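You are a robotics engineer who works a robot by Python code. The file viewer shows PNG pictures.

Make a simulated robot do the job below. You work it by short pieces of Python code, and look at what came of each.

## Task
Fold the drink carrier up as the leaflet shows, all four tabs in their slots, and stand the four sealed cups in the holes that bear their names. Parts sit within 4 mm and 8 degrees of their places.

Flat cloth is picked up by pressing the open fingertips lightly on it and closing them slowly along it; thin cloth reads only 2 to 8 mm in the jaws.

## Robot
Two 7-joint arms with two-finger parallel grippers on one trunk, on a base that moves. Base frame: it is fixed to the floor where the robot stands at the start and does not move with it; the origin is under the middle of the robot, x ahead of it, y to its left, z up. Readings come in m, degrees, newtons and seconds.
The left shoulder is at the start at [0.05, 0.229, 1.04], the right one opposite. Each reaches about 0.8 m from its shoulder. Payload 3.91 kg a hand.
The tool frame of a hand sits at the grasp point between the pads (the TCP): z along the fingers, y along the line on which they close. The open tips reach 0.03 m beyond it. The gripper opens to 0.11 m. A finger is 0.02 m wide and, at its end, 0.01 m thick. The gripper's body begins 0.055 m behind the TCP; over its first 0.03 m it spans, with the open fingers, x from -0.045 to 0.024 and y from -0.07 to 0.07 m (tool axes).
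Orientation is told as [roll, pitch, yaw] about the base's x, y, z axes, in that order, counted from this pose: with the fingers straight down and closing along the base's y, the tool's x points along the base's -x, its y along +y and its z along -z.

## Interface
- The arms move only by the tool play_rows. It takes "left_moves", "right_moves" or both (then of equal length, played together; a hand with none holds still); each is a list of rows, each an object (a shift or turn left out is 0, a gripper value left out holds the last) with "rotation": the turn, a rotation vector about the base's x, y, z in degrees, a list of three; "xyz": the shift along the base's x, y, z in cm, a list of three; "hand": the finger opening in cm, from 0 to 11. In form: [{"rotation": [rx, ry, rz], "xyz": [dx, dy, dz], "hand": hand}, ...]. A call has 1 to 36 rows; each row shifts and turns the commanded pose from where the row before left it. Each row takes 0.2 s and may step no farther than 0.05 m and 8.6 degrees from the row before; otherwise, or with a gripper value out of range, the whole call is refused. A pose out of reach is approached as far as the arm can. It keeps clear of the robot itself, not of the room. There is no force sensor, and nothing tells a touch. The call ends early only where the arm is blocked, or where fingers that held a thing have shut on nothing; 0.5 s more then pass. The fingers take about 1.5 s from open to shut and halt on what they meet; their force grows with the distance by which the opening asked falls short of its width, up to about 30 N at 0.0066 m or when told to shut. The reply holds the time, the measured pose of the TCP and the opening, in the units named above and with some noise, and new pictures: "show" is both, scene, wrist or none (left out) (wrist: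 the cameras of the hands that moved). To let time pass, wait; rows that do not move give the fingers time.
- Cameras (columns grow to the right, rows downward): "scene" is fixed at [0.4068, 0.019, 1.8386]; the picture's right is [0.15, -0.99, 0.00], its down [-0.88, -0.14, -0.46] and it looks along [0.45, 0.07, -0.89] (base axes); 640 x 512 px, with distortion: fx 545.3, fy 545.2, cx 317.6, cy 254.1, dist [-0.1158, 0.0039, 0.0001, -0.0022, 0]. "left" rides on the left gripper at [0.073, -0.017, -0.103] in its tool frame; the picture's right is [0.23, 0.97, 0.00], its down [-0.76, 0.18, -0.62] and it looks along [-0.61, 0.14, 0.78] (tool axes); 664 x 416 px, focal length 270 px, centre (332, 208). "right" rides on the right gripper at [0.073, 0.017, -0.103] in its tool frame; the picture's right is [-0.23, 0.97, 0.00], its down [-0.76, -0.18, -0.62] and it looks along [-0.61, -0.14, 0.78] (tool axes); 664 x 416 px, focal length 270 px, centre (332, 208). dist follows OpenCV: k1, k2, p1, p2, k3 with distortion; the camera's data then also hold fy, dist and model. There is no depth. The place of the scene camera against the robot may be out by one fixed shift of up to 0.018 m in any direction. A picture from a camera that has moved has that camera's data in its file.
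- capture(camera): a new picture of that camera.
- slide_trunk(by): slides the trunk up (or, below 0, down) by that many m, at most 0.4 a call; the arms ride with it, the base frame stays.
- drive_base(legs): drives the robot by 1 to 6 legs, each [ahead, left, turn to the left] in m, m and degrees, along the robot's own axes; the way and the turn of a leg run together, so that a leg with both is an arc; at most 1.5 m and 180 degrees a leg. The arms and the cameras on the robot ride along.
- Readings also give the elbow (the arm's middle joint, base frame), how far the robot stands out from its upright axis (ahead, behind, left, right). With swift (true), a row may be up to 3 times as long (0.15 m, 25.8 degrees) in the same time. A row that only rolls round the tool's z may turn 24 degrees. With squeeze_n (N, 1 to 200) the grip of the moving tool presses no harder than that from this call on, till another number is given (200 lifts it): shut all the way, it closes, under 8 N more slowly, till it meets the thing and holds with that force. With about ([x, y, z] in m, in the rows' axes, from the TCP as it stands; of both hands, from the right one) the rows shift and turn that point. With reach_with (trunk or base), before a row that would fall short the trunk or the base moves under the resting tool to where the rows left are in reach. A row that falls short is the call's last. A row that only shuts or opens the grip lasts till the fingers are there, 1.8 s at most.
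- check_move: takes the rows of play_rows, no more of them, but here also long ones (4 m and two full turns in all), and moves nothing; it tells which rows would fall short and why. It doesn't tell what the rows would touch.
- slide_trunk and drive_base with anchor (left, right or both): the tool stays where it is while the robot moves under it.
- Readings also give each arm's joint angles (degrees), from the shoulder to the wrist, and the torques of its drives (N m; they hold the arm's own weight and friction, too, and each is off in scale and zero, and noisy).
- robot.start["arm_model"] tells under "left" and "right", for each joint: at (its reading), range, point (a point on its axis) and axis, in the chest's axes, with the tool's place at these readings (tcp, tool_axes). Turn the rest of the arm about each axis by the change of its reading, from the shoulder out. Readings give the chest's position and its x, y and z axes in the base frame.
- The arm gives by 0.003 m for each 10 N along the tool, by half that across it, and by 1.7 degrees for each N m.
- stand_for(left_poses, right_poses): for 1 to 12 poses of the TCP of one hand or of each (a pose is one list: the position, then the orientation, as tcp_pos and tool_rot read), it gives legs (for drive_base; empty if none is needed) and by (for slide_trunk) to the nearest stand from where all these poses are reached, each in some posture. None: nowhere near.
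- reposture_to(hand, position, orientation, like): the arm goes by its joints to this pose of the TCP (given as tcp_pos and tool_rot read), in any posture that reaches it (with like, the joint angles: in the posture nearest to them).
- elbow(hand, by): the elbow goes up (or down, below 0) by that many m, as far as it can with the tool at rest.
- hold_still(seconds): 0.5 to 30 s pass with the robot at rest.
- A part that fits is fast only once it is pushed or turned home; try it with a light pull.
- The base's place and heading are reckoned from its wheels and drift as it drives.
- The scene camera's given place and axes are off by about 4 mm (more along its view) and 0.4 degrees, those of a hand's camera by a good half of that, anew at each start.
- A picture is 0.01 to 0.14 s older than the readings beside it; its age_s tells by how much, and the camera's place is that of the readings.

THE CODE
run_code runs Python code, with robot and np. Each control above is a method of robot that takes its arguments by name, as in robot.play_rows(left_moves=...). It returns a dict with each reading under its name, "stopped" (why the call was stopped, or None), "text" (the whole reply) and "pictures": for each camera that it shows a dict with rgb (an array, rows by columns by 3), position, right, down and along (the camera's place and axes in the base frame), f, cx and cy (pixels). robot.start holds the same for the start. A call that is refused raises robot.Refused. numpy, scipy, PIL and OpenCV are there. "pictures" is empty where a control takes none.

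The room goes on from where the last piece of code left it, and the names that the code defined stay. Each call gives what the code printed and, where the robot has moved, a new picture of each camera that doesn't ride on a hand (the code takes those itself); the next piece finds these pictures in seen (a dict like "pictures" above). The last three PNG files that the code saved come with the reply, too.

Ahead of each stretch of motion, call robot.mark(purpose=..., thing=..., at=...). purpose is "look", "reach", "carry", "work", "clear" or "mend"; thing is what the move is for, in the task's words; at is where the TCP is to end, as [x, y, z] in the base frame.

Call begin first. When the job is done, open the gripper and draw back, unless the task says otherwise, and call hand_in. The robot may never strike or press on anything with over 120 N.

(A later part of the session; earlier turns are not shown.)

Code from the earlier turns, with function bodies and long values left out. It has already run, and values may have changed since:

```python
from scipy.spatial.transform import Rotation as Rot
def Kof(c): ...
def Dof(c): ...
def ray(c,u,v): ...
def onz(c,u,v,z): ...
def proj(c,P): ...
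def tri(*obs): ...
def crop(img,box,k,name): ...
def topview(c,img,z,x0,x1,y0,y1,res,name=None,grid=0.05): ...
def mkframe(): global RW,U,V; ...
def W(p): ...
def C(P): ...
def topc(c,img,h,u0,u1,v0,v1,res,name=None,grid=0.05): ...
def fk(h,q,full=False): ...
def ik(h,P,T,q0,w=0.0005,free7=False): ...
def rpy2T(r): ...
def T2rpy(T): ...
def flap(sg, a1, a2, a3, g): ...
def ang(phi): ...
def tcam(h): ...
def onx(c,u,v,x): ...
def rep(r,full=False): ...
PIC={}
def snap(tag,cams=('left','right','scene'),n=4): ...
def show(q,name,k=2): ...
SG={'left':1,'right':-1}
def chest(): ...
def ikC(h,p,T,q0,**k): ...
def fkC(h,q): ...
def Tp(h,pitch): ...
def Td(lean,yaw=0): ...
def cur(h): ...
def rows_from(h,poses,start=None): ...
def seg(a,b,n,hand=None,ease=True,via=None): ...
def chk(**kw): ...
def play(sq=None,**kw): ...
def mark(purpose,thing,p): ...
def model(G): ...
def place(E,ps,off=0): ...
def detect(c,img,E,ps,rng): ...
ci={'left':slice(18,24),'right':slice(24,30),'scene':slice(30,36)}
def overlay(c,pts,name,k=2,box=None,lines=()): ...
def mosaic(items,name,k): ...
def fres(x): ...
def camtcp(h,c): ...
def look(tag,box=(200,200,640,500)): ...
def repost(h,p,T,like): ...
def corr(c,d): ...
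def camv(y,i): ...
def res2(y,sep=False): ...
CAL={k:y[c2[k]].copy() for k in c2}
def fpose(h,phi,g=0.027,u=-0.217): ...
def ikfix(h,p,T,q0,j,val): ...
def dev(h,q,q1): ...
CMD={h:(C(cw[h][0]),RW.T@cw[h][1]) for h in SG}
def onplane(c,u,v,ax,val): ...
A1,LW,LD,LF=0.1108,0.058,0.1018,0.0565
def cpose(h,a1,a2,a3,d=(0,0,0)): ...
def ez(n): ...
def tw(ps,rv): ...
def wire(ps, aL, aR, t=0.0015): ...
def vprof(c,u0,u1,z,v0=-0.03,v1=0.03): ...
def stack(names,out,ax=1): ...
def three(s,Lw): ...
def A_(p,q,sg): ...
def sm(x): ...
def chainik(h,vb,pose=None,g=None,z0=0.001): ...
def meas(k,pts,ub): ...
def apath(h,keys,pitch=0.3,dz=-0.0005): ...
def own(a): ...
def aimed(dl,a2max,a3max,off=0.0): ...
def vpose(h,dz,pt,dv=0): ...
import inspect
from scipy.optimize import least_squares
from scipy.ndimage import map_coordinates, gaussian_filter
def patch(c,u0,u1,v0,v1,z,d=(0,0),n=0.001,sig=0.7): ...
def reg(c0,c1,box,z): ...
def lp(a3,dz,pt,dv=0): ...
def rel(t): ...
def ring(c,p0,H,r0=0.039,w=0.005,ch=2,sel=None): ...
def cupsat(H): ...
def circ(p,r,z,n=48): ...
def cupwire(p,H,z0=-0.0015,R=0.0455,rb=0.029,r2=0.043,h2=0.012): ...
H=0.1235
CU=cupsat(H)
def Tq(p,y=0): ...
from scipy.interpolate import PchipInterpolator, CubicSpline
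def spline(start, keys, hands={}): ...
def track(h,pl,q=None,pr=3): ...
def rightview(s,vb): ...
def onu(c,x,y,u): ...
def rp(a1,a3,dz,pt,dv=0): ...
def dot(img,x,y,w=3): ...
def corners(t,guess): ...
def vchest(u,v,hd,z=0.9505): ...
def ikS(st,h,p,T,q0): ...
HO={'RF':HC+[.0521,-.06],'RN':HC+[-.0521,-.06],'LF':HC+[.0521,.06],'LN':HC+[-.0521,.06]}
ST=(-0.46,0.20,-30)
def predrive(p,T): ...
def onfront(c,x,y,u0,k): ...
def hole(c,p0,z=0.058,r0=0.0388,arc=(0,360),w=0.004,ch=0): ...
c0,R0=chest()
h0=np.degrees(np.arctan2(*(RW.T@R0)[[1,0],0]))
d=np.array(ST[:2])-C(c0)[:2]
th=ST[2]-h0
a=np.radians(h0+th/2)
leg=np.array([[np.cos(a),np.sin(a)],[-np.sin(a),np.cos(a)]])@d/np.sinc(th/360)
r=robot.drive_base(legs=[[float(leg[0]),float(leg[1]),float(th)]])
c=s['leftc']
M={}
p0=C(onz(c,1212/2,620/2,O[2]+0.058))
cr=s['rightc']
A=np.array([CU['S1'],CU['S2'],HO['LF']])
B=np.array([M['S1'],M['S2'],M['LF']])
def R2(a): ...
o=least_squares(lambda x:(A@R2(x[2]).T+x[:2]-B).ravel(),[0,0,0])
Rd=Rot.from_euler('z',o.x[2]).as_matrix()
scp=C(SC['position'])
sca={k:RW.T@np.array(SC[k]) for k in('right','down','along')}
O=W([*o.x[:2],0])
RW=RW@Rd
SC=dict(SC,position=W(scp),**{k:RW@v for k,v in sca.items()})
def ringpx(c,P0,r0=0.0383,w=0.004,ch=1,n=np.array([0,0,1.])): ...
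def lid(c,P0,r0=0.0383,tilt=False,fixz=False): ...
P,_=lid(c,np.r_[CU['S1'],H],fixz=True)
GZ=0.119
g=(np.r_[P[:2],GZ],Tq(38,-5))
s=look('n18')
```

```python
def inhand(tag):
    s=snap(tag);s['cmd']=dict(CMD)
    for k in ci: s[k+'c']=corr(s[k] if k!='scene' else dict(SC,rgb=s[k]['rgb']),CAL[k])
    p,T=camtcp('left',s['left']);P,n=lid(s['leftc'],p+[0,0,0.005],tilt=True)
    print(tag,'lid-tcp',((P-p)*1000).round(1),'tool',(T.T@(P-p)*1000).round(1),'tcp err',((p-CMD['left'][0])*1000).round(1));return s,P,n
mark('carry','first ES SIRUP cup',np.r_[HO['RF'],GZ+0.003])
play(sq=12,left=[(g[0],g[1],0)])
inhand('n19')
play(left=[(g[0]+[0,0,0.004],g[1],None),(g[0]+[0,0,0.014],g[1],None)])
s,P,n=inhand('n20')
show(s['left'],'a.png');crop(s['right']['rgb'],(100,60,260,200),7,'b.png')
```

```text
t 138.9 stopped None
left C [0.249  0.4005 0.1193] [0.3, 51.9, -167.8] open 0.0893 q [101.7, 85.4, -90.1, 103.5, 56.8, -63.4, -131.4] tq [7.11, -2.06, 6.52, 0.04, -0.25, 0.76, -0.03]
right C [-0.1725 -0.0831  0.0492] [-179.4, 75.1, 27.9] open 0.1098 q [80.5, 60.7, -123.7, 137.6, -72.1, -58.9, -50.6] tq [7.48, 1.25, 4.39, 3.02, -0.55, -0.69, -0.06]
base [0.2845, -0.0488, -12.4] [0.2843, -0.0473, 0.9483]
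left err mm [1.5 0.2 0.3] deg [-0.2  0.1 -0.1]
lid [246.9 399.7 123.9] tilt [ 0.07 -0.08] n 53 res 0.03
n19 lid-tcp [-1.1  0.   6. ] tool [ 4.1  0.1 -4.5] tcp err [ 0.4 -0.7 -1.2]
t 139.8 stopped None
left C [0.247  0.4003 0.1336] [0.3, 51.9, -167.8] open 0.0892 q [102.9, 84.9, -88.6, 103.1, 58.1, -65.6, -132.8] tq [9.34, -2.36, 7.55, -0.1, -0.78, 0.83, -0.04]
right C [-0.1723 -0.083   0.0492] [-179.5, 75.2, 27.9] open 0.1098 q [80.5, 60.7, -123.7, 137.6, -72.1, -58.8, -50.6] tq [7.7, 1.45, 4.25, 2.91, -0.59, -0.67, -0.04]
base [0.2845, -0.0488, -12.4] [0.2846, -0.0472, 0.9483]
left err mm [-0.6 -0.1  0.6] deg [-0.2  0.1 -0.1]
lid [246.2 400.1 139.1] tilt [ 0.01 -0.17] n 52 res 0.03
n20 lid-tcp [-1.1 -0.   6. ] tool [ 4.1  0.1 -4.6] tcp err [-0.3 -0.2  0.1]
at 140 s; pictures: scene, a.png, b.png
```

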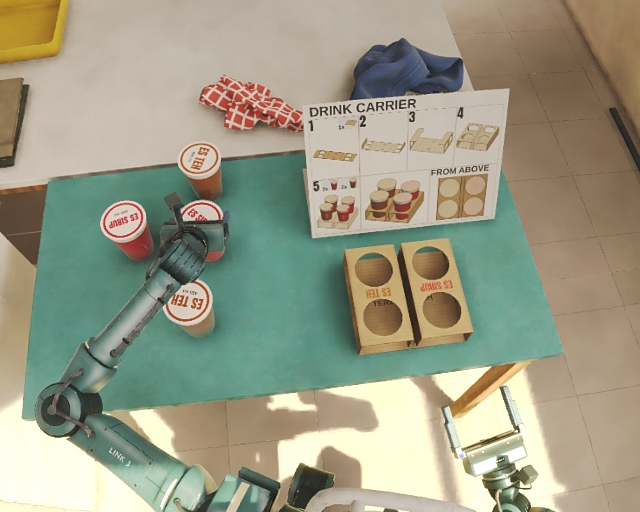

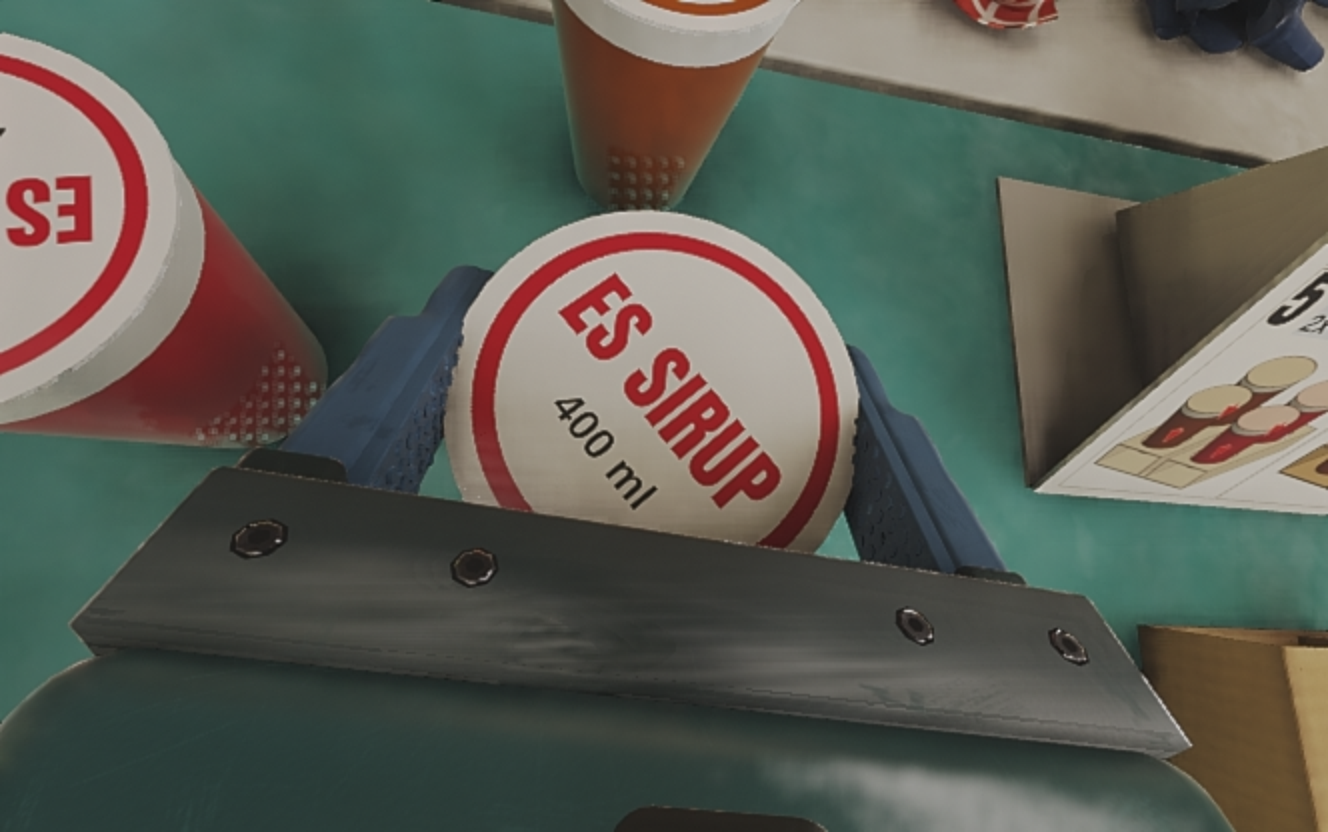

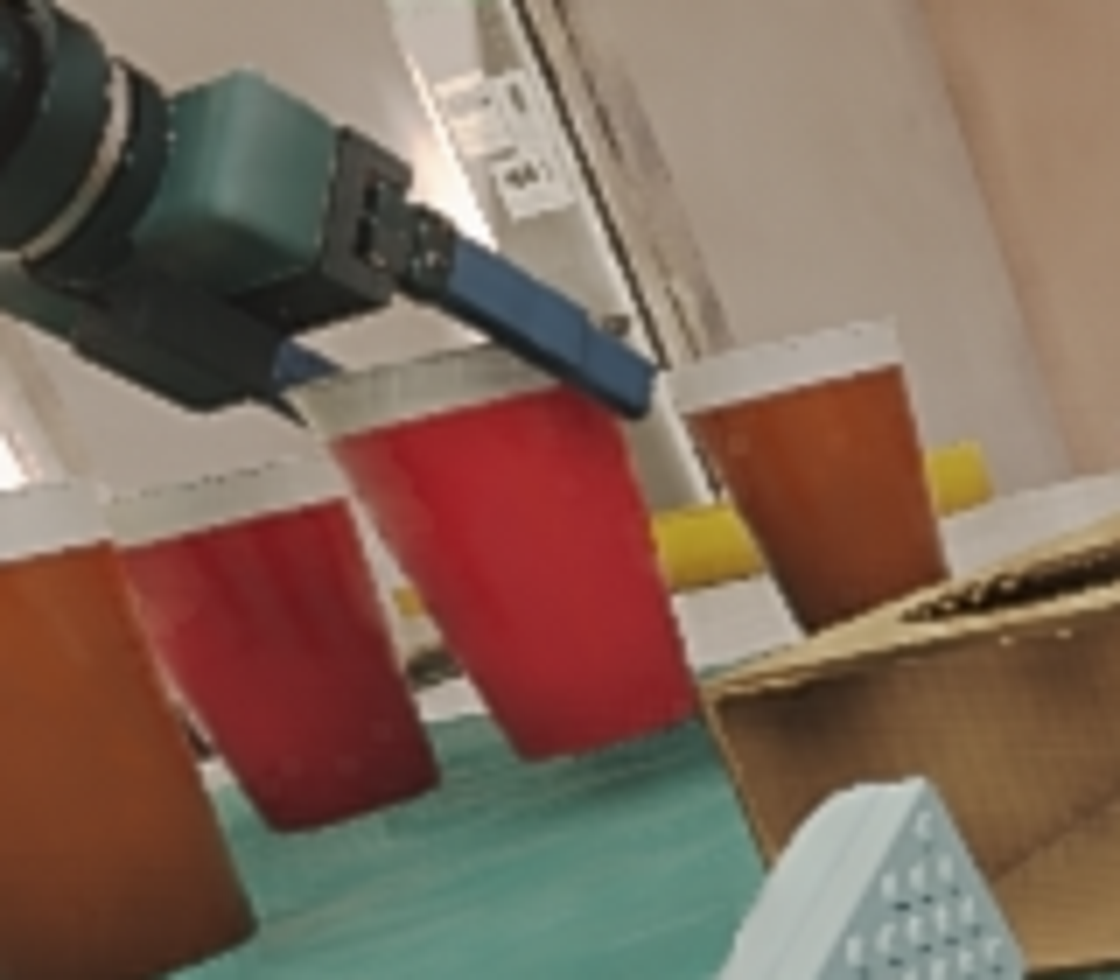

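```python
TY=Tq(38,-25)
tgt=np.r_[HO['RF']+[0.001,-0.0004],0.188]
pl=spline(CMD['left'],[([0.195,0.285,0.20],Tq(38,-11),5),([0.143,0.05,0.205],Tq(38,-21),6),(tgt,TY,5)])
print([round(float(np.linalg.norm(r['xyz'])),1) for r in rows_from('left',pl)])
r=chk(left=pl)
if 'every row' in r['text']:
    mark('carry','first ES SIRUP cup',np.r_[HO['RF'],GZ+0.003])
    play(left=pl)
    s,P,n=inhand('n21')
    o=hole(s['leftc'],HO['LF']);print(o,(o[0]-HO['LF'])*1000)
    Lw=[circ(HO[k],0.0388,0.058) for k in HO];bot=P-n*0.125;print('bottom',bot,(bot[:2]-HO['RF'])*1000);Lw+=[circ(bot,0.03,bot[2]),circ(P,0.0465,P[2])]
    overlay(s['leftc'],[],'a.png',2,None,Lw);overlay(s['rightc'],[],'b.png',5,(190,0,450,210),Lw);overlay(s['scenec'],[],'c.png',6,(320,190,520,370),Lw)
```

```text
[1.1, 2.7, 3.6, 3.8, 3.4, 3.5, 4.2, 4.6, 4.5, 4.1, 3.2, 2.8, 2.8, 2.5, 1.8, 0.7]
every row is in reach
t 143.4 stopped None
left C [ 0.1364 -0.0562  0.1871] [-0.1, 51.6, 172.2] open 0.0892 q [106.0, 19.0, -88.3, 79.2, 56.4, -78.0, -112.6] tq [17.05, 0.71, 6.68, -1.15, -1.1, 0.51, -0.04]
right C [-0.1724 -0.0832  0.0491] [-179.4, 75.1, 27.9] open 0.1098 q [80.5, 60.7, -123.7, 137.6, -72.0, -58.8, -50.6] tq [7.42, 1.52, 4.07, 2.84, -0.58, -0.64, -0.04]
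base [0.2845, -0.0488, -12.4] [0.2846, -0.0474, 0.948]
left err mm [-0.  -1.6 -0.9] deg [0.2 0.3 0.2]
lid [137.3 -57.  192.5] tilt [-0.15 -0.07] n 45 res 0.03
n21 lid-tcp [-1.   0.4  6. ] tool [ 4.   0.1 -4.5] tcp err [ 1.8 -2.8 -1.4]
(array([0.136 , 0.0643]), np.float64(0.04008310600417691), np.float64(0.001897680220721315), 65) [ 0.7186 -0.604 ]
bottom [ 0.1377 -0.0569  0.0675] [ 2.206  -2.6443]
at 143 s; pictures: scene, a.png, b.png, c.png
```

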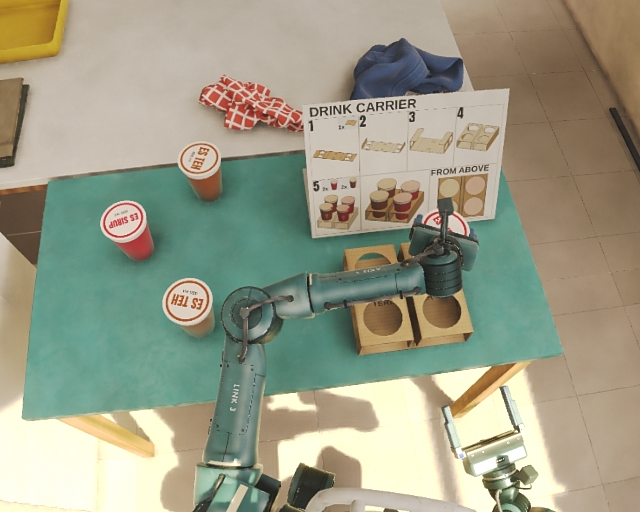

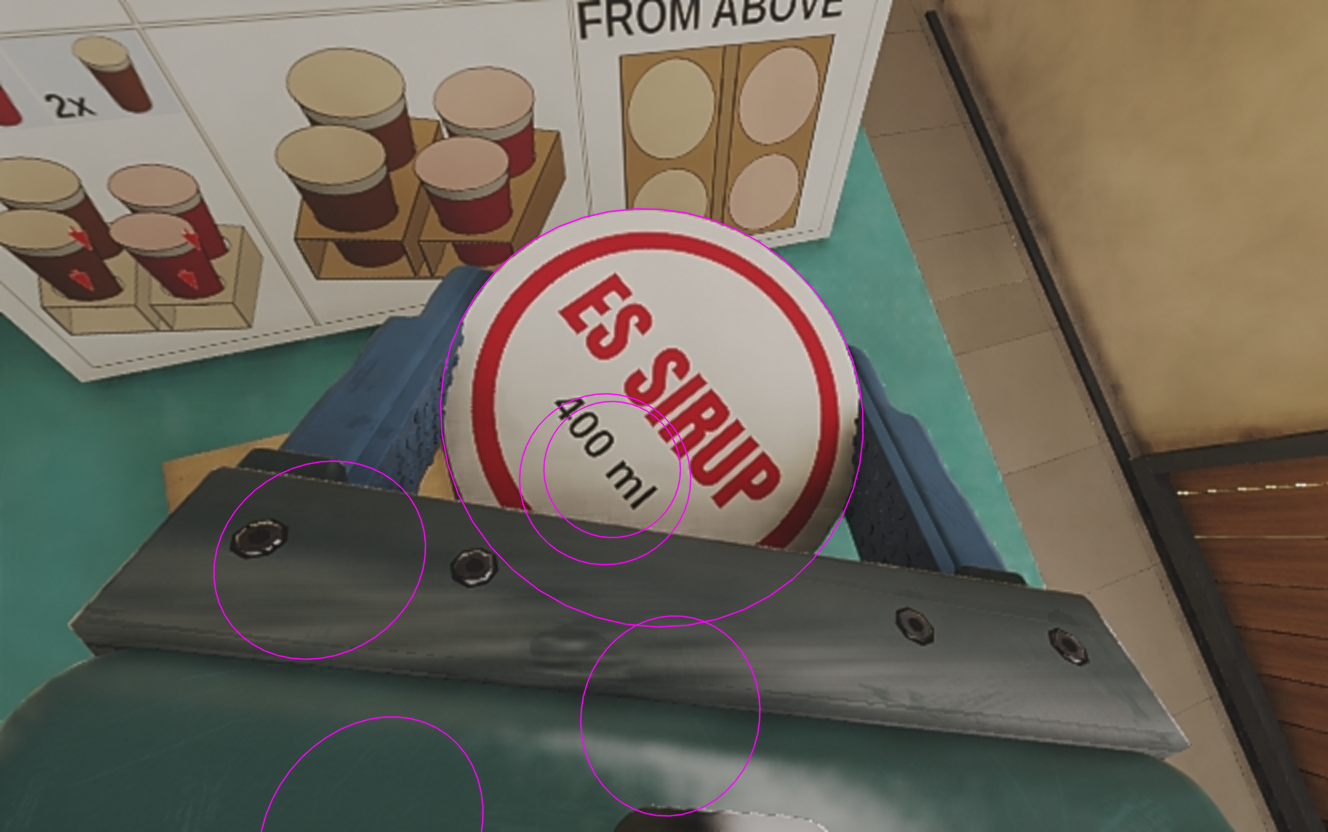

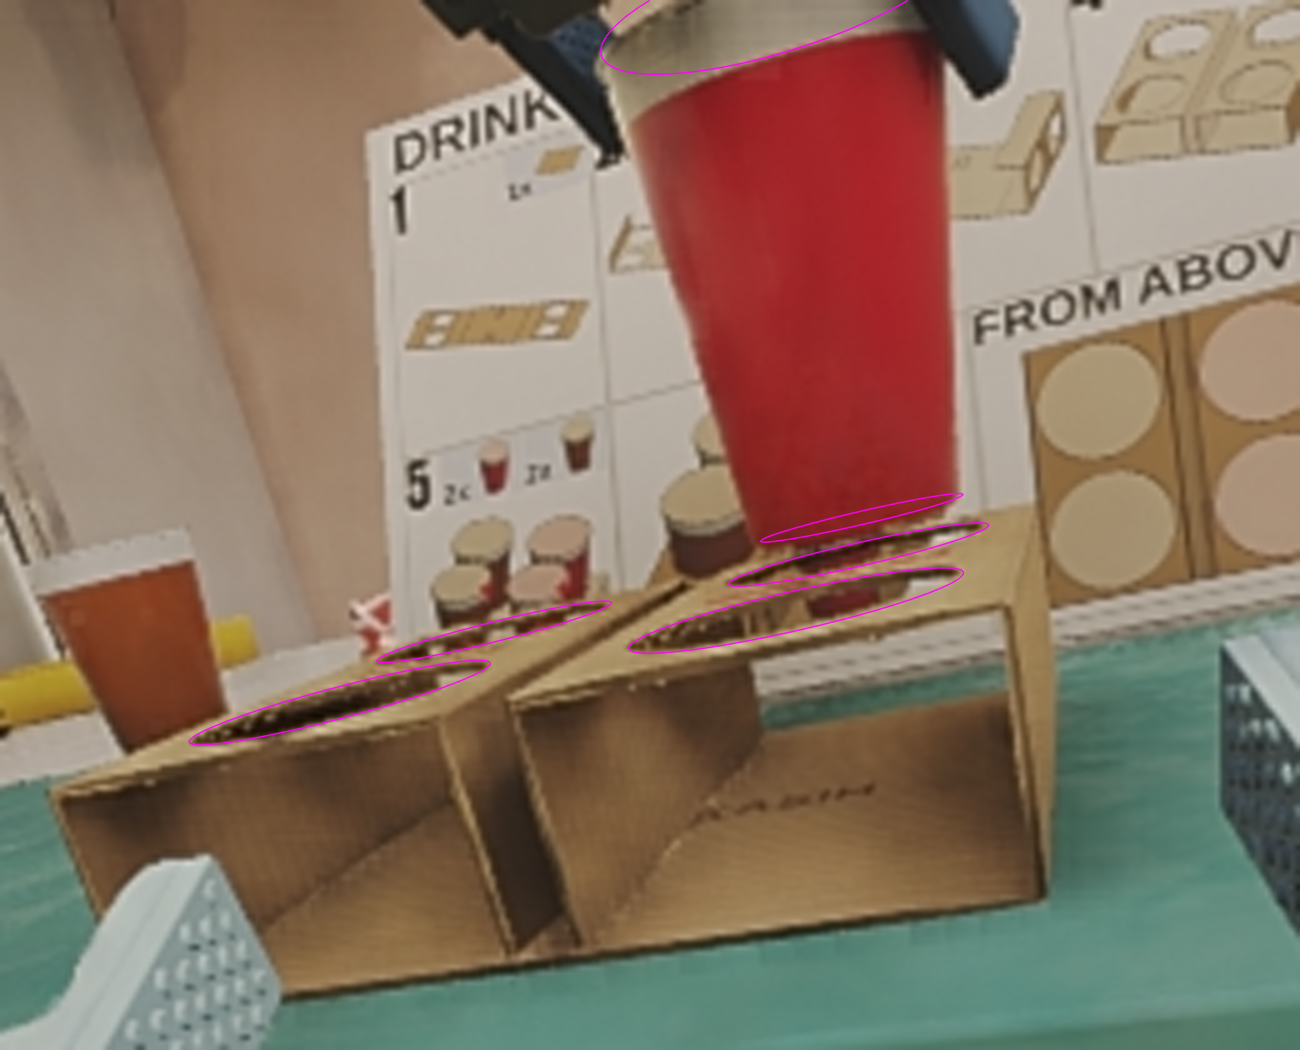

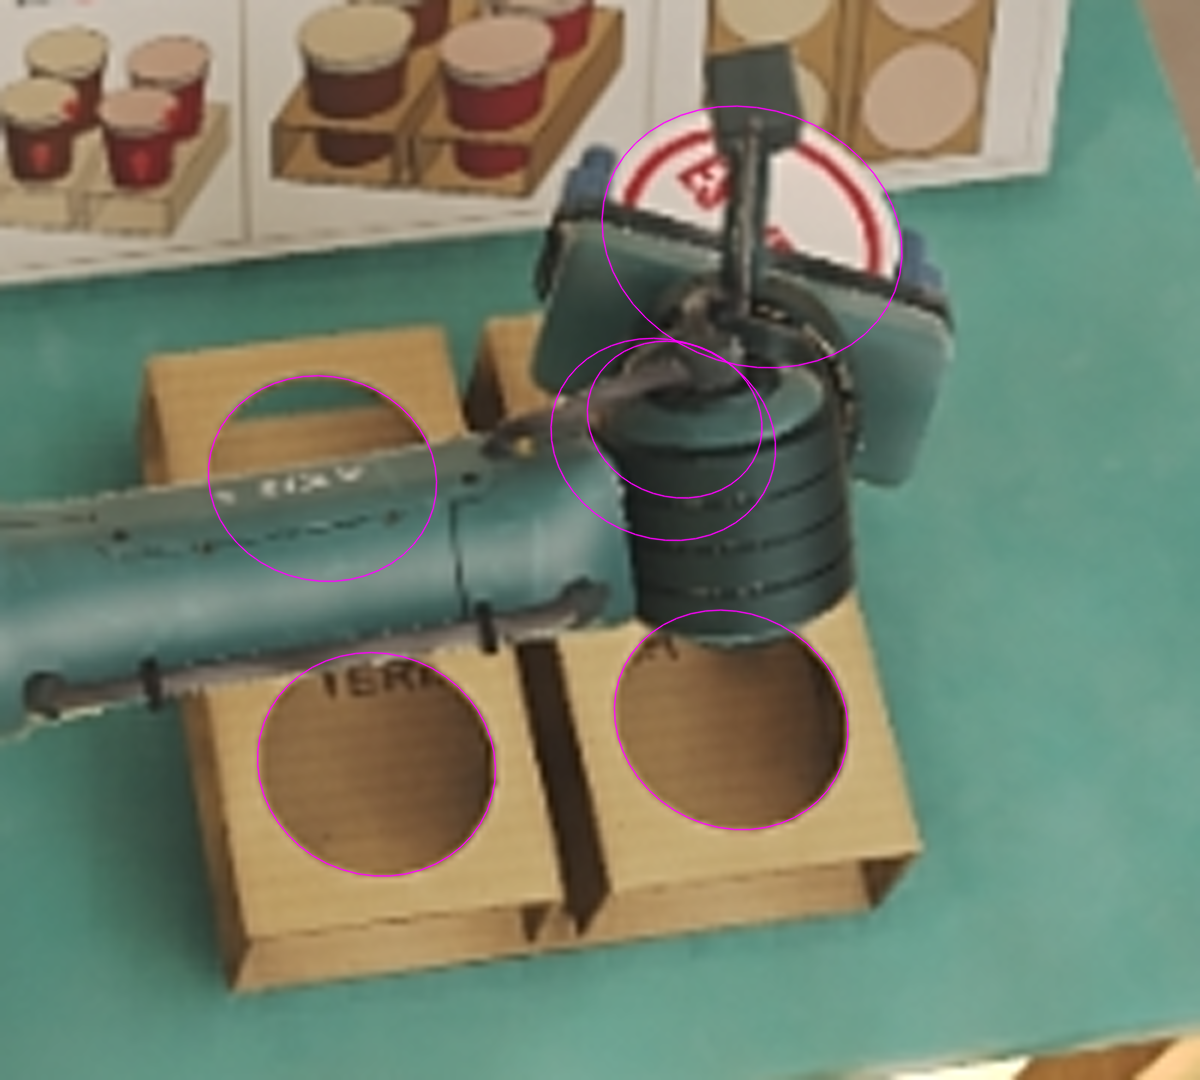

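```python
s=PIC['n21']
cn=C(onz(s['leftc'],162.5/2-.5,463/2-.5,O[2]+0.058));ex=HO['LF']+[0.1052-0.0521,LD/2+0.0015];print('corner',cn,ex,(cn[:2]-ex)*1000)
def lidscene(c,P0,r0=0.0386):
    P=np.array(P0,float)
    for it in range(2):
        pts=[]
        for a in np.radians(np.arange(0,360,4)):
            rr=np.arange(r0-0.005,r0+0.005,0.0001);X=P+rr[:,None]*[np.cos(a),np.sin(a),0];q=proj(c,W(X))
            G=map_coordinates(c['rgb'][...,2].astype(float),[q[:,1],q[:,0]],order=3);i=G.argmin();Rr=map_coordinates(c['rgb'][...,0].astype(float),[q[i:i+1,1],q[i:i+1,0]],order=1)[0]
            if min(G[0],G[-1])>150 and G[i]<120 and Rr-G[i]>50: pts.append(X[i,:2])
        pts=np.array(pts)
        if len(pts)<8: print('few',len(pts));return None
        o=least_squares(lambda x:np.linalg.norm(pts-x,axis=1)-r0,P[:2],loss='soft_l1',f_scale=0.0003);P[:2]=o.x
    print('scene lid',(P*1000).round(1),len(pts),(np.std(o.fun)*1000).round(2));return P
lidscene(s['scenec'],P)
for k in('LN','RN'): print(k,(hole(s['scenec'],HO[k],arc=(50,310))[0]-HO[k])*1000)
crop(s['right']['rgb']*1.2,(325,85,400,130),16,'a.png');crop(PIC['n17']['right']['rgb']*1.2,(325,85,400,130),16,'b.png')
```

```text
corner [0.1885 0.1147 0.058 ] [0.1884 0.1173] [ 0.0782 -2.5357]
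scene lid [135.6 -55.7 192.5] 33 0.12
LN [-0.2337 -0.1016]
RN [-0.1589 -0.0924]
at 143 s; pictures: a.png, b.png
```

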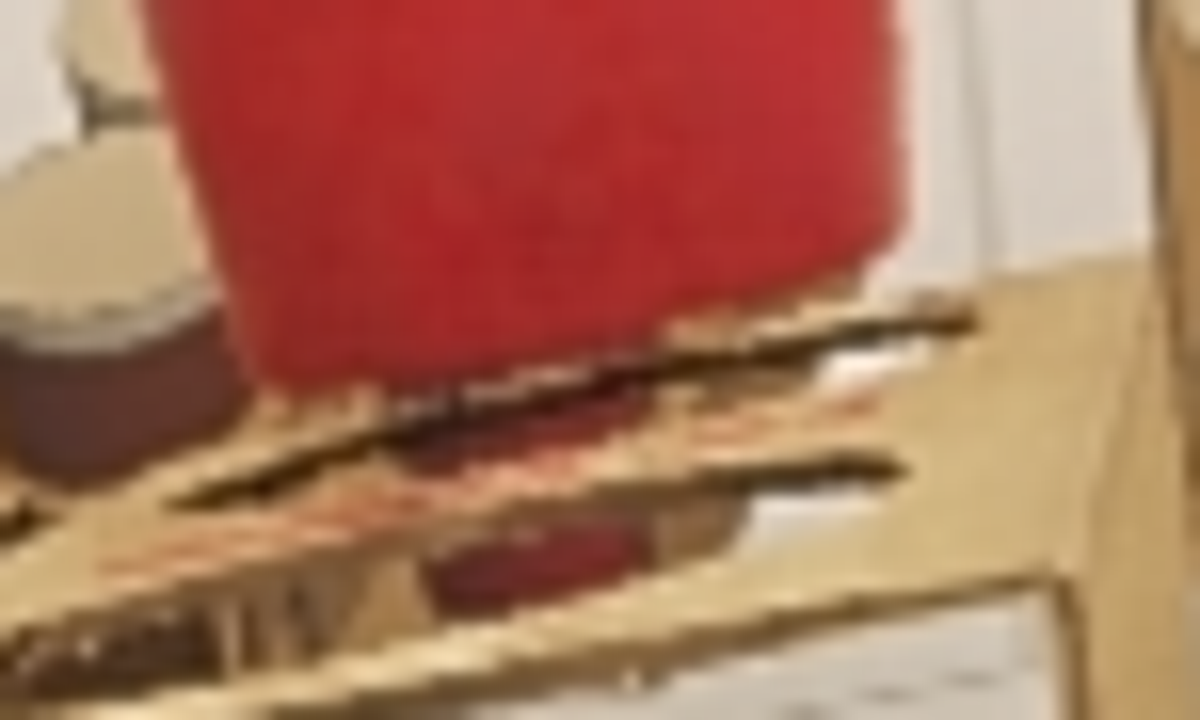

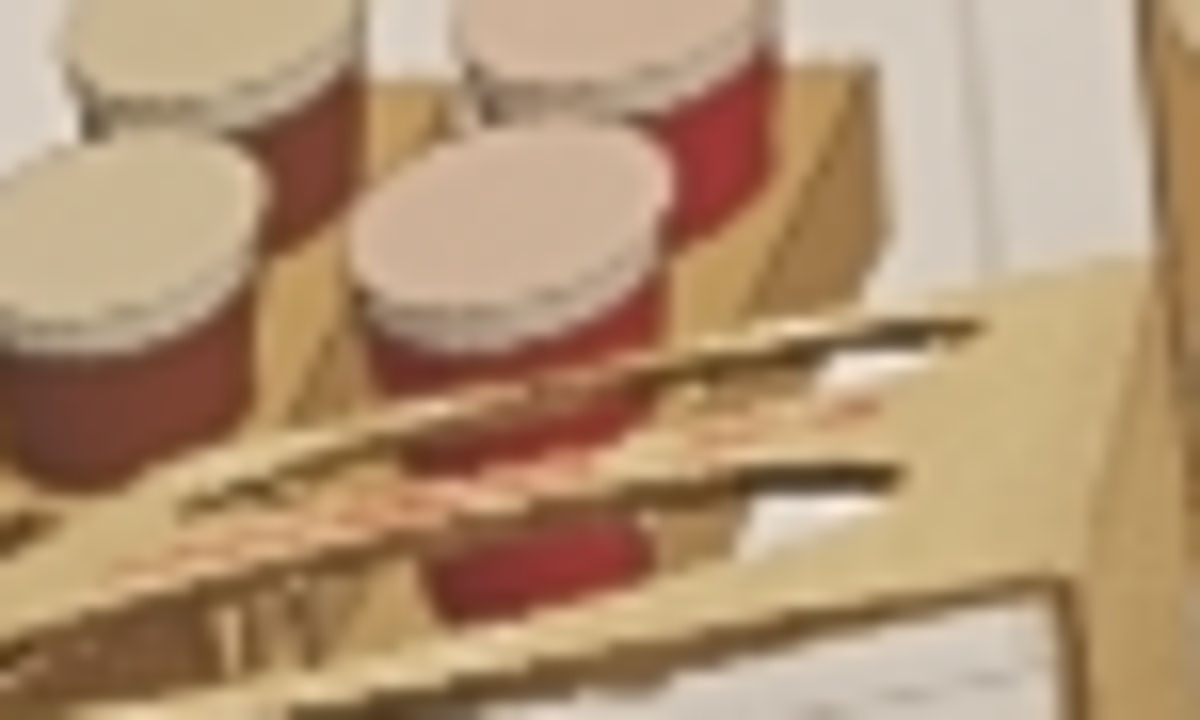

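```python
g=(np.r_[tgt[:2]+[-0.0012,0.001],0.1215],TY)
mark('carry','first ES SIRUP cup',g[0])
play(left=spline(CMD['left'],[(g[0]+[0,0,0.014],TY,5),(g[0],TY,4)]))
s,P,n=inhand('n22');lidscene(s['scenec'],P)
def views(s,P=None,n=None):
    Lw=[circ(HO[k],0.0388,0.058) for k in HO]
    if P is not None: bot=P-n*0.125;Lw+=[circ(bot,0.03,bot[2])]
    overlay(s['leftc'],[],'a.png',2,None,Lw);overlay(s['rightc'],[],'b.png',5,(160,0,450,210),[]);overlay(s['scenec'],[],'c.png',6,(320,190,520,370),Lw)
views(s,P,n)
```

```text
t 145.5 stopped None
left C [ 0.1372 -0.0542  0.1229] [0.1, 51.7, 172.2] open 0.0892 q [100.1, 20.8, -91.2, 83.9, 50.2, -75.1, -106.6] tq [15.76, -0.63, 6.89, -1.16, -1.03, 0.32, 0.02]
right C [-0.1725 -0.0832  0.0491] [-179.4, 75.1, 27.9] open 0.1098 q [80.5, 60.7, -123.7, 137.6, -72.0, -58.8, -50.6] tq [7.31, 0.9, 4.38, 2.66, -0.58, -0.69, -0.06]
base [0.2845, -0.0488, -12.4] [0.2845, -0.0474, 0.948]
left err mm [ 1.9 -0.5  1.4] deg [0.1 0.3 0. ]
lid [136.3 -55.  127.3] tilt [ 0.1  -0.07] n 45 res 0.03
n22 lid-tcp [-1.   0.4  6. ] tool [ 4.1  0.1 -4.5] tcp err [ 2.  -1.7 -0.2]
scene lid [135.  -54.6 127.3] 34 0.16
at 146 s; pictures: scene, a.png, b.png, c.png
```

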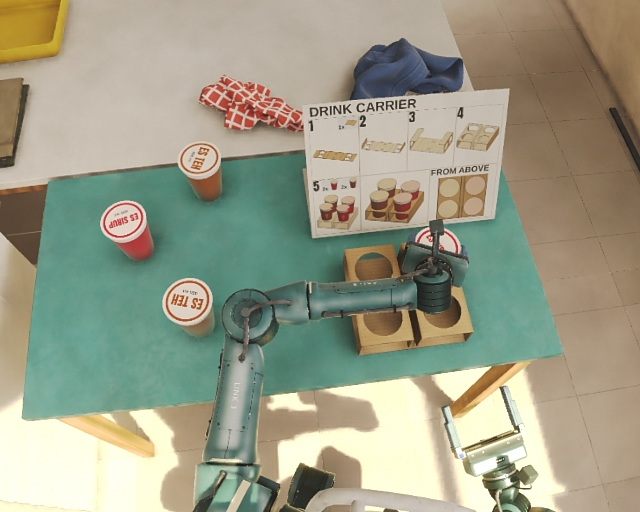

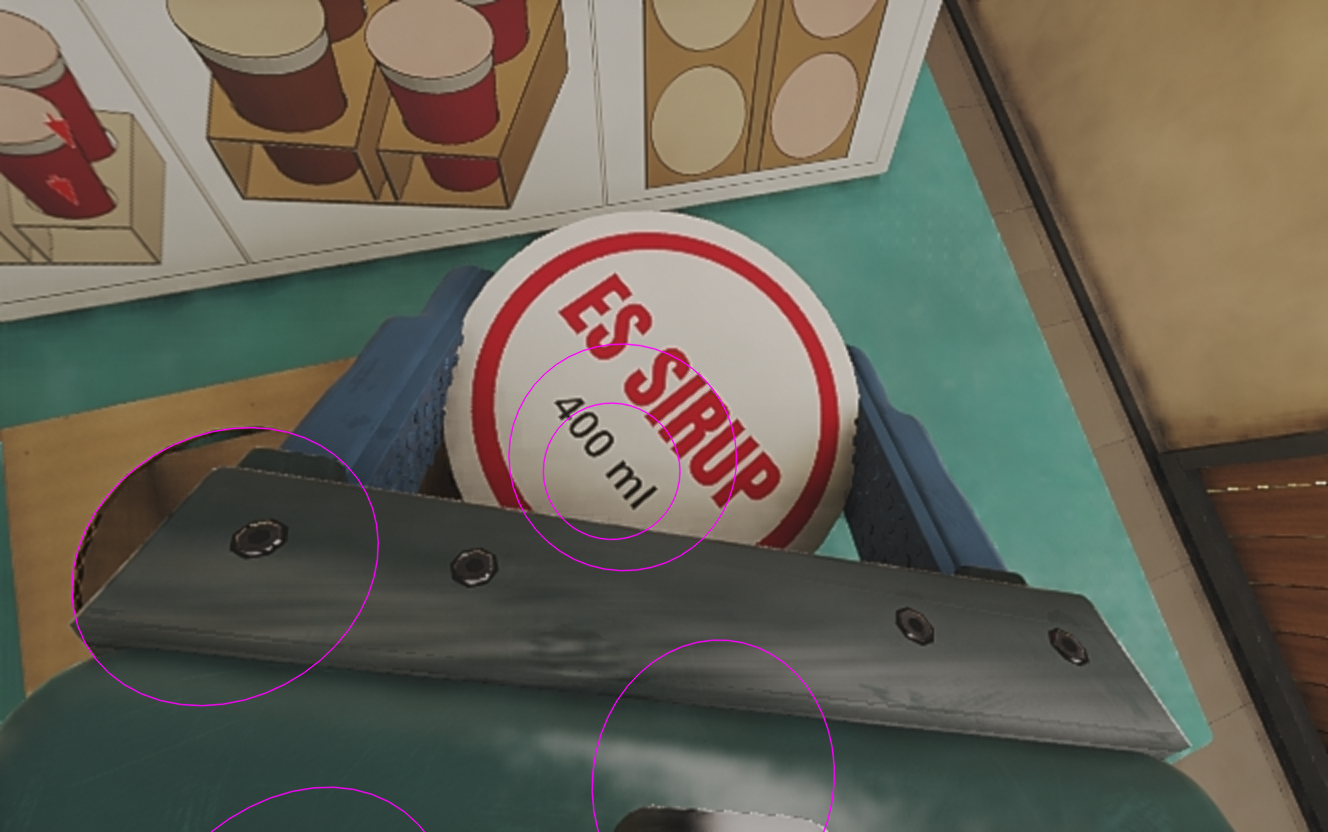

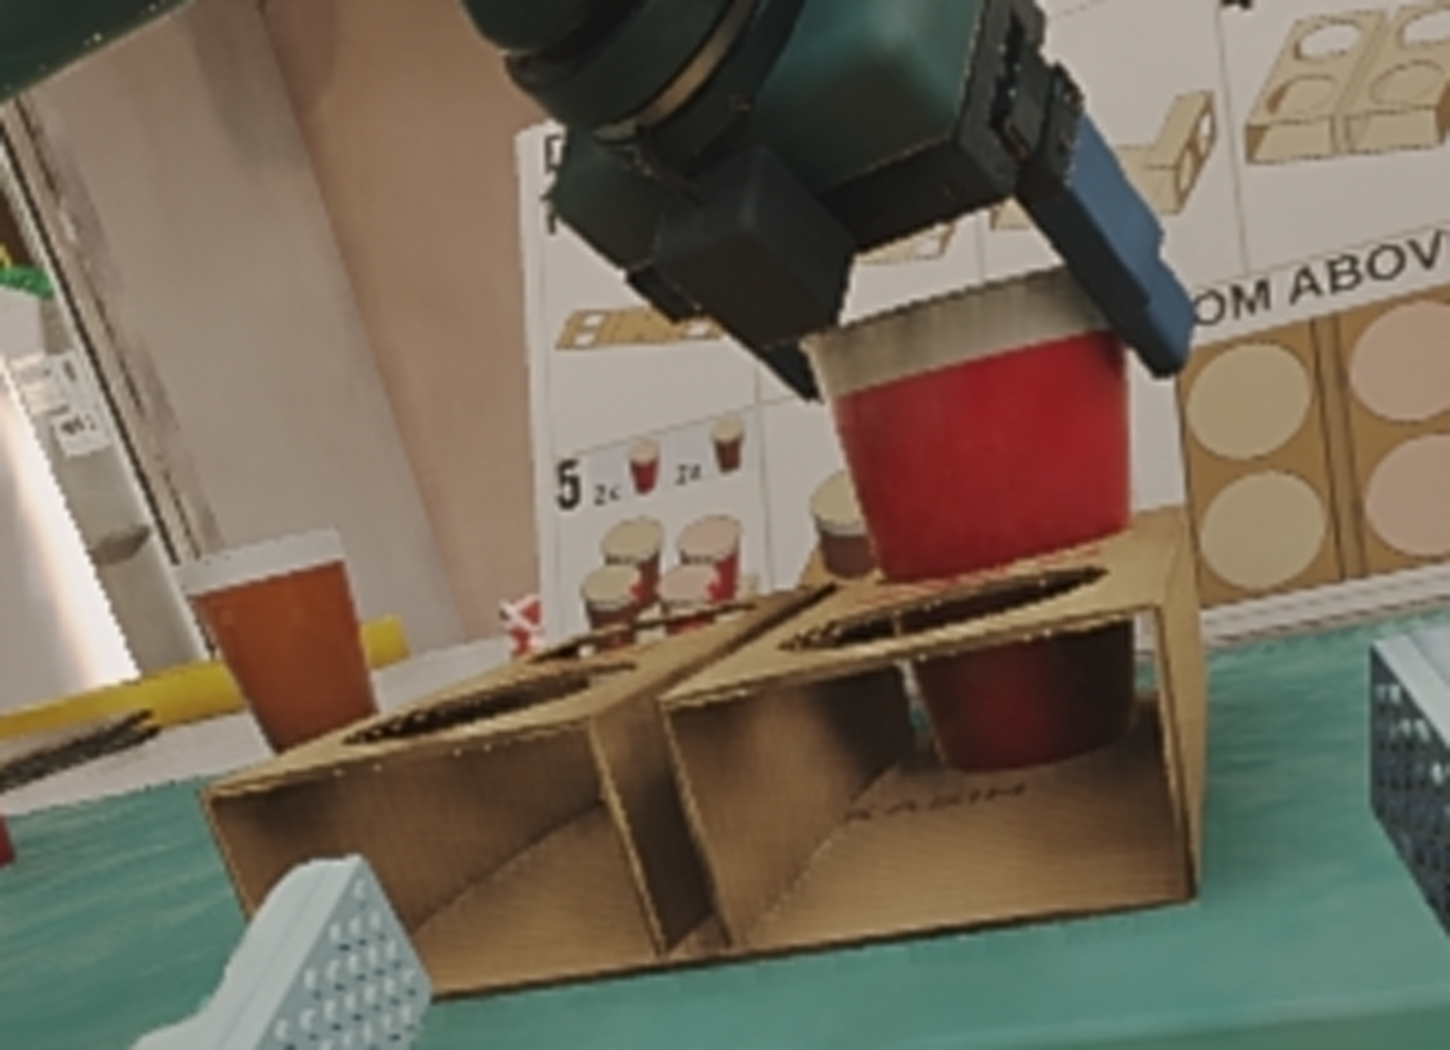

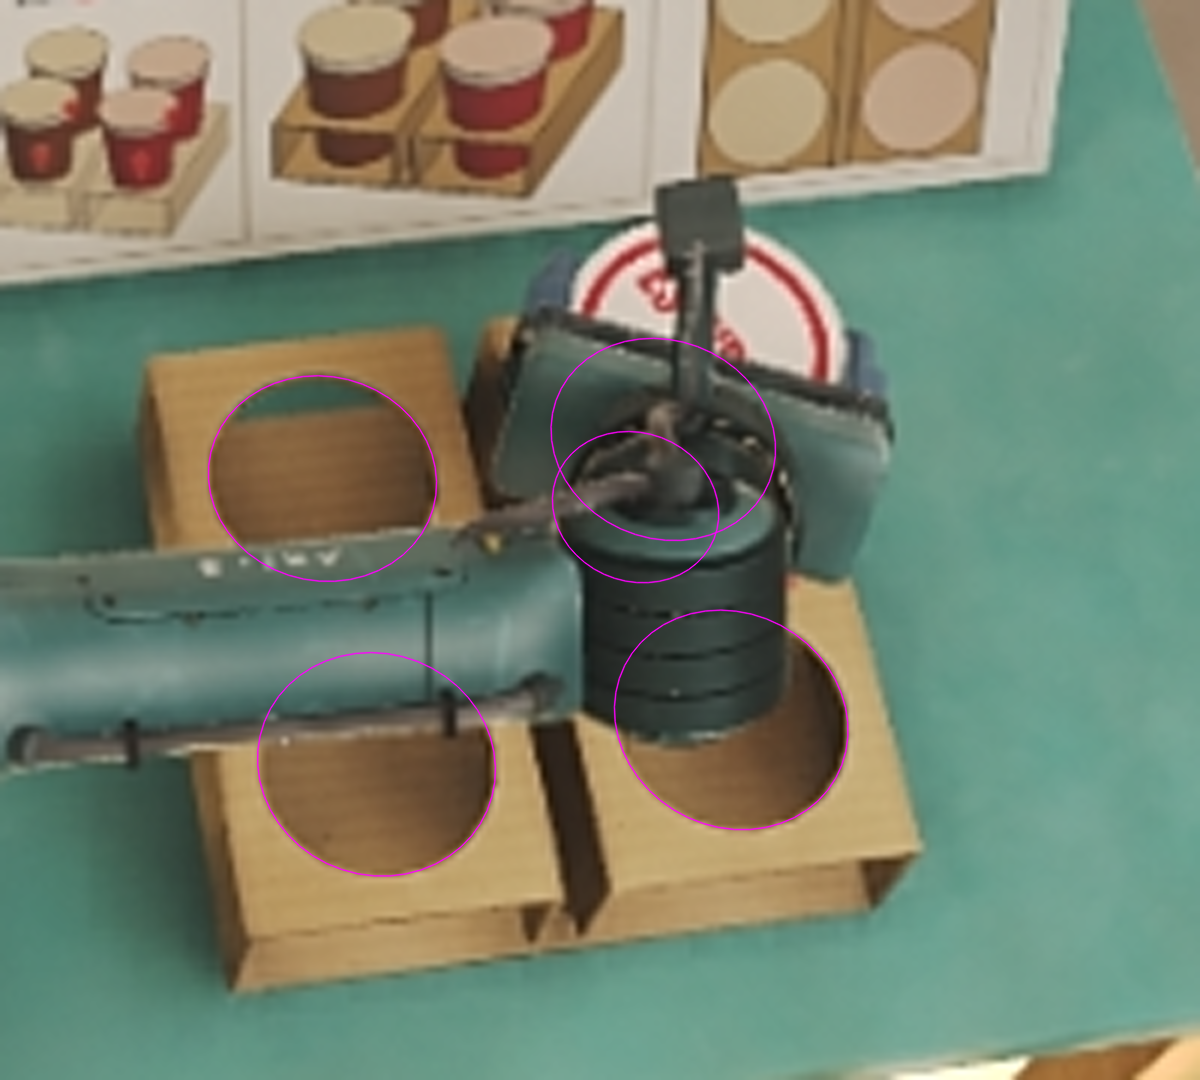

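```python
p0=CMD['left'][0]
g=(np.r_[CU['S2']+[-0.0008,0],GZ],Tq(38,0))
pl=spline(CMD['left'],[(p0+[-0.015,0.012,0.045],TY,3),([0.16,0.25,0.19],Tq(38,-14),7),(g[0]+[-0.03,-0.012,0.048],Tq(38,-1),8),(g[0]+[-0.01,0,0.017],g[1],2),(g[0],g[1],3)])
print([round(float(np.linalg.norm(r['xyz'])),1) for r in rows_from('left',pl)])
r=chk(left=pl)
if 'every row' in r['text']:
    mark('clear','first ES SIRUP cup',p0)
    play(left=[(p0,TY,11)])
    mark('reach','second ES SIRUP cup',g[0])
    play(left=pl)
    s,P,n=inhand('n23');lidscene(s['scenec'],np.r_[HO['RF'],0.1265]);views(s)
    for k in('LN','RN','LF'): print(k,(hole(s['scenec'],HO[k])[0]-HO[k])*1000)
```

```text
[1.1, 2.2, 1.6, 1.7, 3.3, 4.4, 5.1, 5.4, 5.2, 4.5, 4.2, 4.6, 4.7, 4.6, 4.3, 3.7, 2.9, 1.9, 2.0, 1.9, 1.0, 0.7, 0.3]
every row is in reach
t 146.3 stopped None
left C [ 0.1372 -0.0543  0.1231] [0.1, 51.7, 172.2] open 0.1102 q [100.1, 20.8, -91.2, 83.9, 50.2, -75.1, -106.6] tq [14.26, -0.2, 5.69, -0.67, -0.64, 0.18, -0.02]
right C [-0.1726 -0.0832  0.0491] [-179.4, 75.1, 28.0] open 0.1098 q [80.5, 60.7, -123.7, 137.6, -72.0, -58.8, -50.6] tq [7.37, 1.08, 4.27, 3.0, -0.54, -0.68, -0.08]
base [0.2845, -0.0488, -12.4] [0.2843, -0.0474, 0.948]
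left err mm [ 2.  -0.7  1.6] deg [0.1 0.3 0. ]
Traceback (most recent call last):
  File "code98", line 10, in <module>
    play(left=pl)
    ~~~~^^^^^^^^^
  File "code10", line 33, in play
    r=robot.play_rows(**a);rep(r)
Refused: row 7 steps farther than a row can; nothing moved
at 146 s; pictures: scene
```

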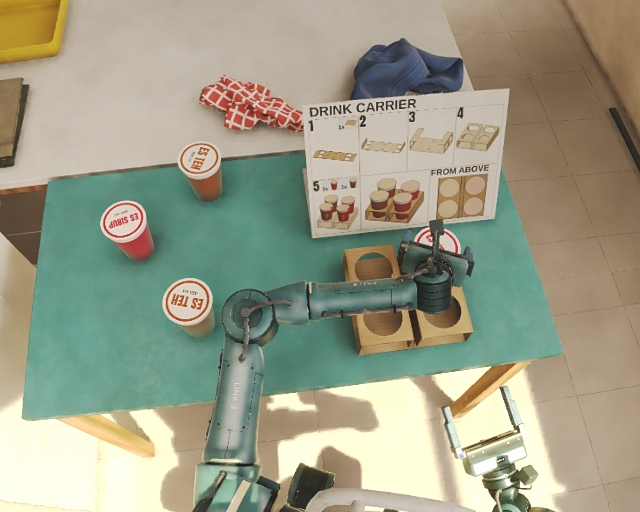

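```python
def flow(start,keys,vmax=0.046,acc=0.013,dec=0.008,hands={}):
    P=np.array([start[0]]+[k[0] for k in keys],float);RV=np.array([[0,0,0]]+[Rot.from_matrix(k[1]@start[1].T).as_rotvec() for k in keys])
    t=np.r_[0,np.cumsum(np.linalg.norm(np.diff(P,axis=0),axis=1)**0.5)];f=PchipInterpolator(t,np.c_[P,RV]);tt=np.linspace(0,t[-1],2000);Y=f(tt)
    S=np.r_[0,np.cumsum(np.linalg.norm(np.diff(Y[:,:3],axis=0),axis=1))];Sm=(S[1:]+S[:-1])/2
    d=np.diff(Y[:,:3],axis=0)/np.diff(S)[:,None];kap=np.linalg.norm(np.gradient(d,Sm,axis=0),axis=1)
    v=np.minimum.reduce([np.full(len(Sm),vmax),np.sqrt(2*acc*Sm),np.sqrt(2*dec*(S[-1]-Sm)),np.maximum(np.sqrt(0.02/(kap+1e-6)),0.02)])
    for i in range(1,len(v)): v[i]=min(v[i],np.sqrt(v[i-1]**2+2*acc*(Sm[i]-Sm[i-1])))
    for i in range(len(v)-2,-1,-1): v[i]=min(v[i],np.sqrt(v[i+1]**2+2*acc*(Sm[i+1]-Sm[i])))
    T=np.r_[0,np.cumsum(np.diff(S)/v)];n=int(np.ceil(T[-1]));out=[]
    for i in range(1,n+1):
        y=f(np.interp(T[-1]*i/n,T,tt));out.append((y[:3],Rot.from_rotvec(y[3:]).as_matrix()@start[1],hands.get(i)))
    return out
def back(T,d,up): a=T[:2,2]/np.linalg.norm(T[:2,2]);return np.r_[-a*d,up]
pl=flow(CMD['left'],[(p0+back(TY,0.015,0.04),TY),([0.16,0.25,0.19],Tq(38,-14)),(g[0]+back(g[1],0.025,0.042)+[0,-0.002,0],g[1]),(g[0],g[1])])
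print(np.round([x[0] for x in pl],3))
r=chk(left=pl)
if 'every row' in r['text']:
    mark('reach','second ES SIRUP cup',g[0])
    play(left=pl)
    s,P,n=inhand('n23');lidscene(s['scenec'],np.r_[HO['RF'],0.1265]);views(s)
    for k in('LN','RN','LF'): print(k,(hole(s['scenec'],HO[k])[0]-HO[k])*1000)
```

```text
[[ 0.133 -0.053  0.128]
 [ 0.126 -0.052  0.145]
 [ 0.122 -0.044  0.164]
 [ 0.124 -0.02   0.171]
 [ 0.128  0.017  0.177]
 [ 0.133  0.061  0.181]
 [ 0.139  0.105  0.185]
 [ 0.145  0.149  0.187]
 [ 0.151  0.193  0.189]
 [ 0.158  0.237  0.19 ]
 [ 0.166  0.281  0.19 ]
 [ 0.175  0.324  0.188]
 [ 0.185  0.368  0.187]
 [ 0.195  0.411  0.184]
 [ 0.206  0.454  0.181]
 [ 0.219  0.496  0.176]
 [ 0.232  0.531  0.171]
 [ 0.245  0.552  0.164]
 [ 0.259  0.556  0.151]
 [ 0.268  0.557  0.134]
 [ 0.273  0.557  0.123]
 [ 0.275  0.557  0.119]]
every row is in reach
t 151.0 stopped None
left C [0.2754 0.5565 0.1182] [0.3, 51.9, -162.4] open 0.1102 q [105.1, 94.7, -91.4, 86.9, 67.3, -55.5, -153.9] tq [5.0, -3.06, 6.29, 0.56, -0.3, 0.8, 0.04]
right C [-0.1726 -0.0832  0.0492] [-179.4, 75.1, 28.0] open 0.1098 q [80.7, 60.6, -124.0, 137.6, -72.0, -59.0, -50.6] tq [7.36, 1.18, 4.32, 2.91, -0.59, -0.69, -0.04]
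base [0.2845, -0.0488, -12.4] [0.2844, -0.0474, 0.9482]
left err mm [ 0.5 -0.7 -0.8] deg [-0.2  0.1  0.3]
lid [274.9 557.  124.6] tilt [0.02 0.13] n 52 res 0.03
n23 lid-tcp [0.2 1.3 6. ] tool [ 4.8 -1.3 -3.6] tcp err [-0.1 -1.5 -0.4]
scene lid [135.4 -54.4 126.5] 90 0.2
LN [-0.1558 -0.1331]
RN [-0.1642 -0.1046]
LF [-0.1104 -0.1628]
at 151 s; pictures: scene, a.png, b.png, c.png
```

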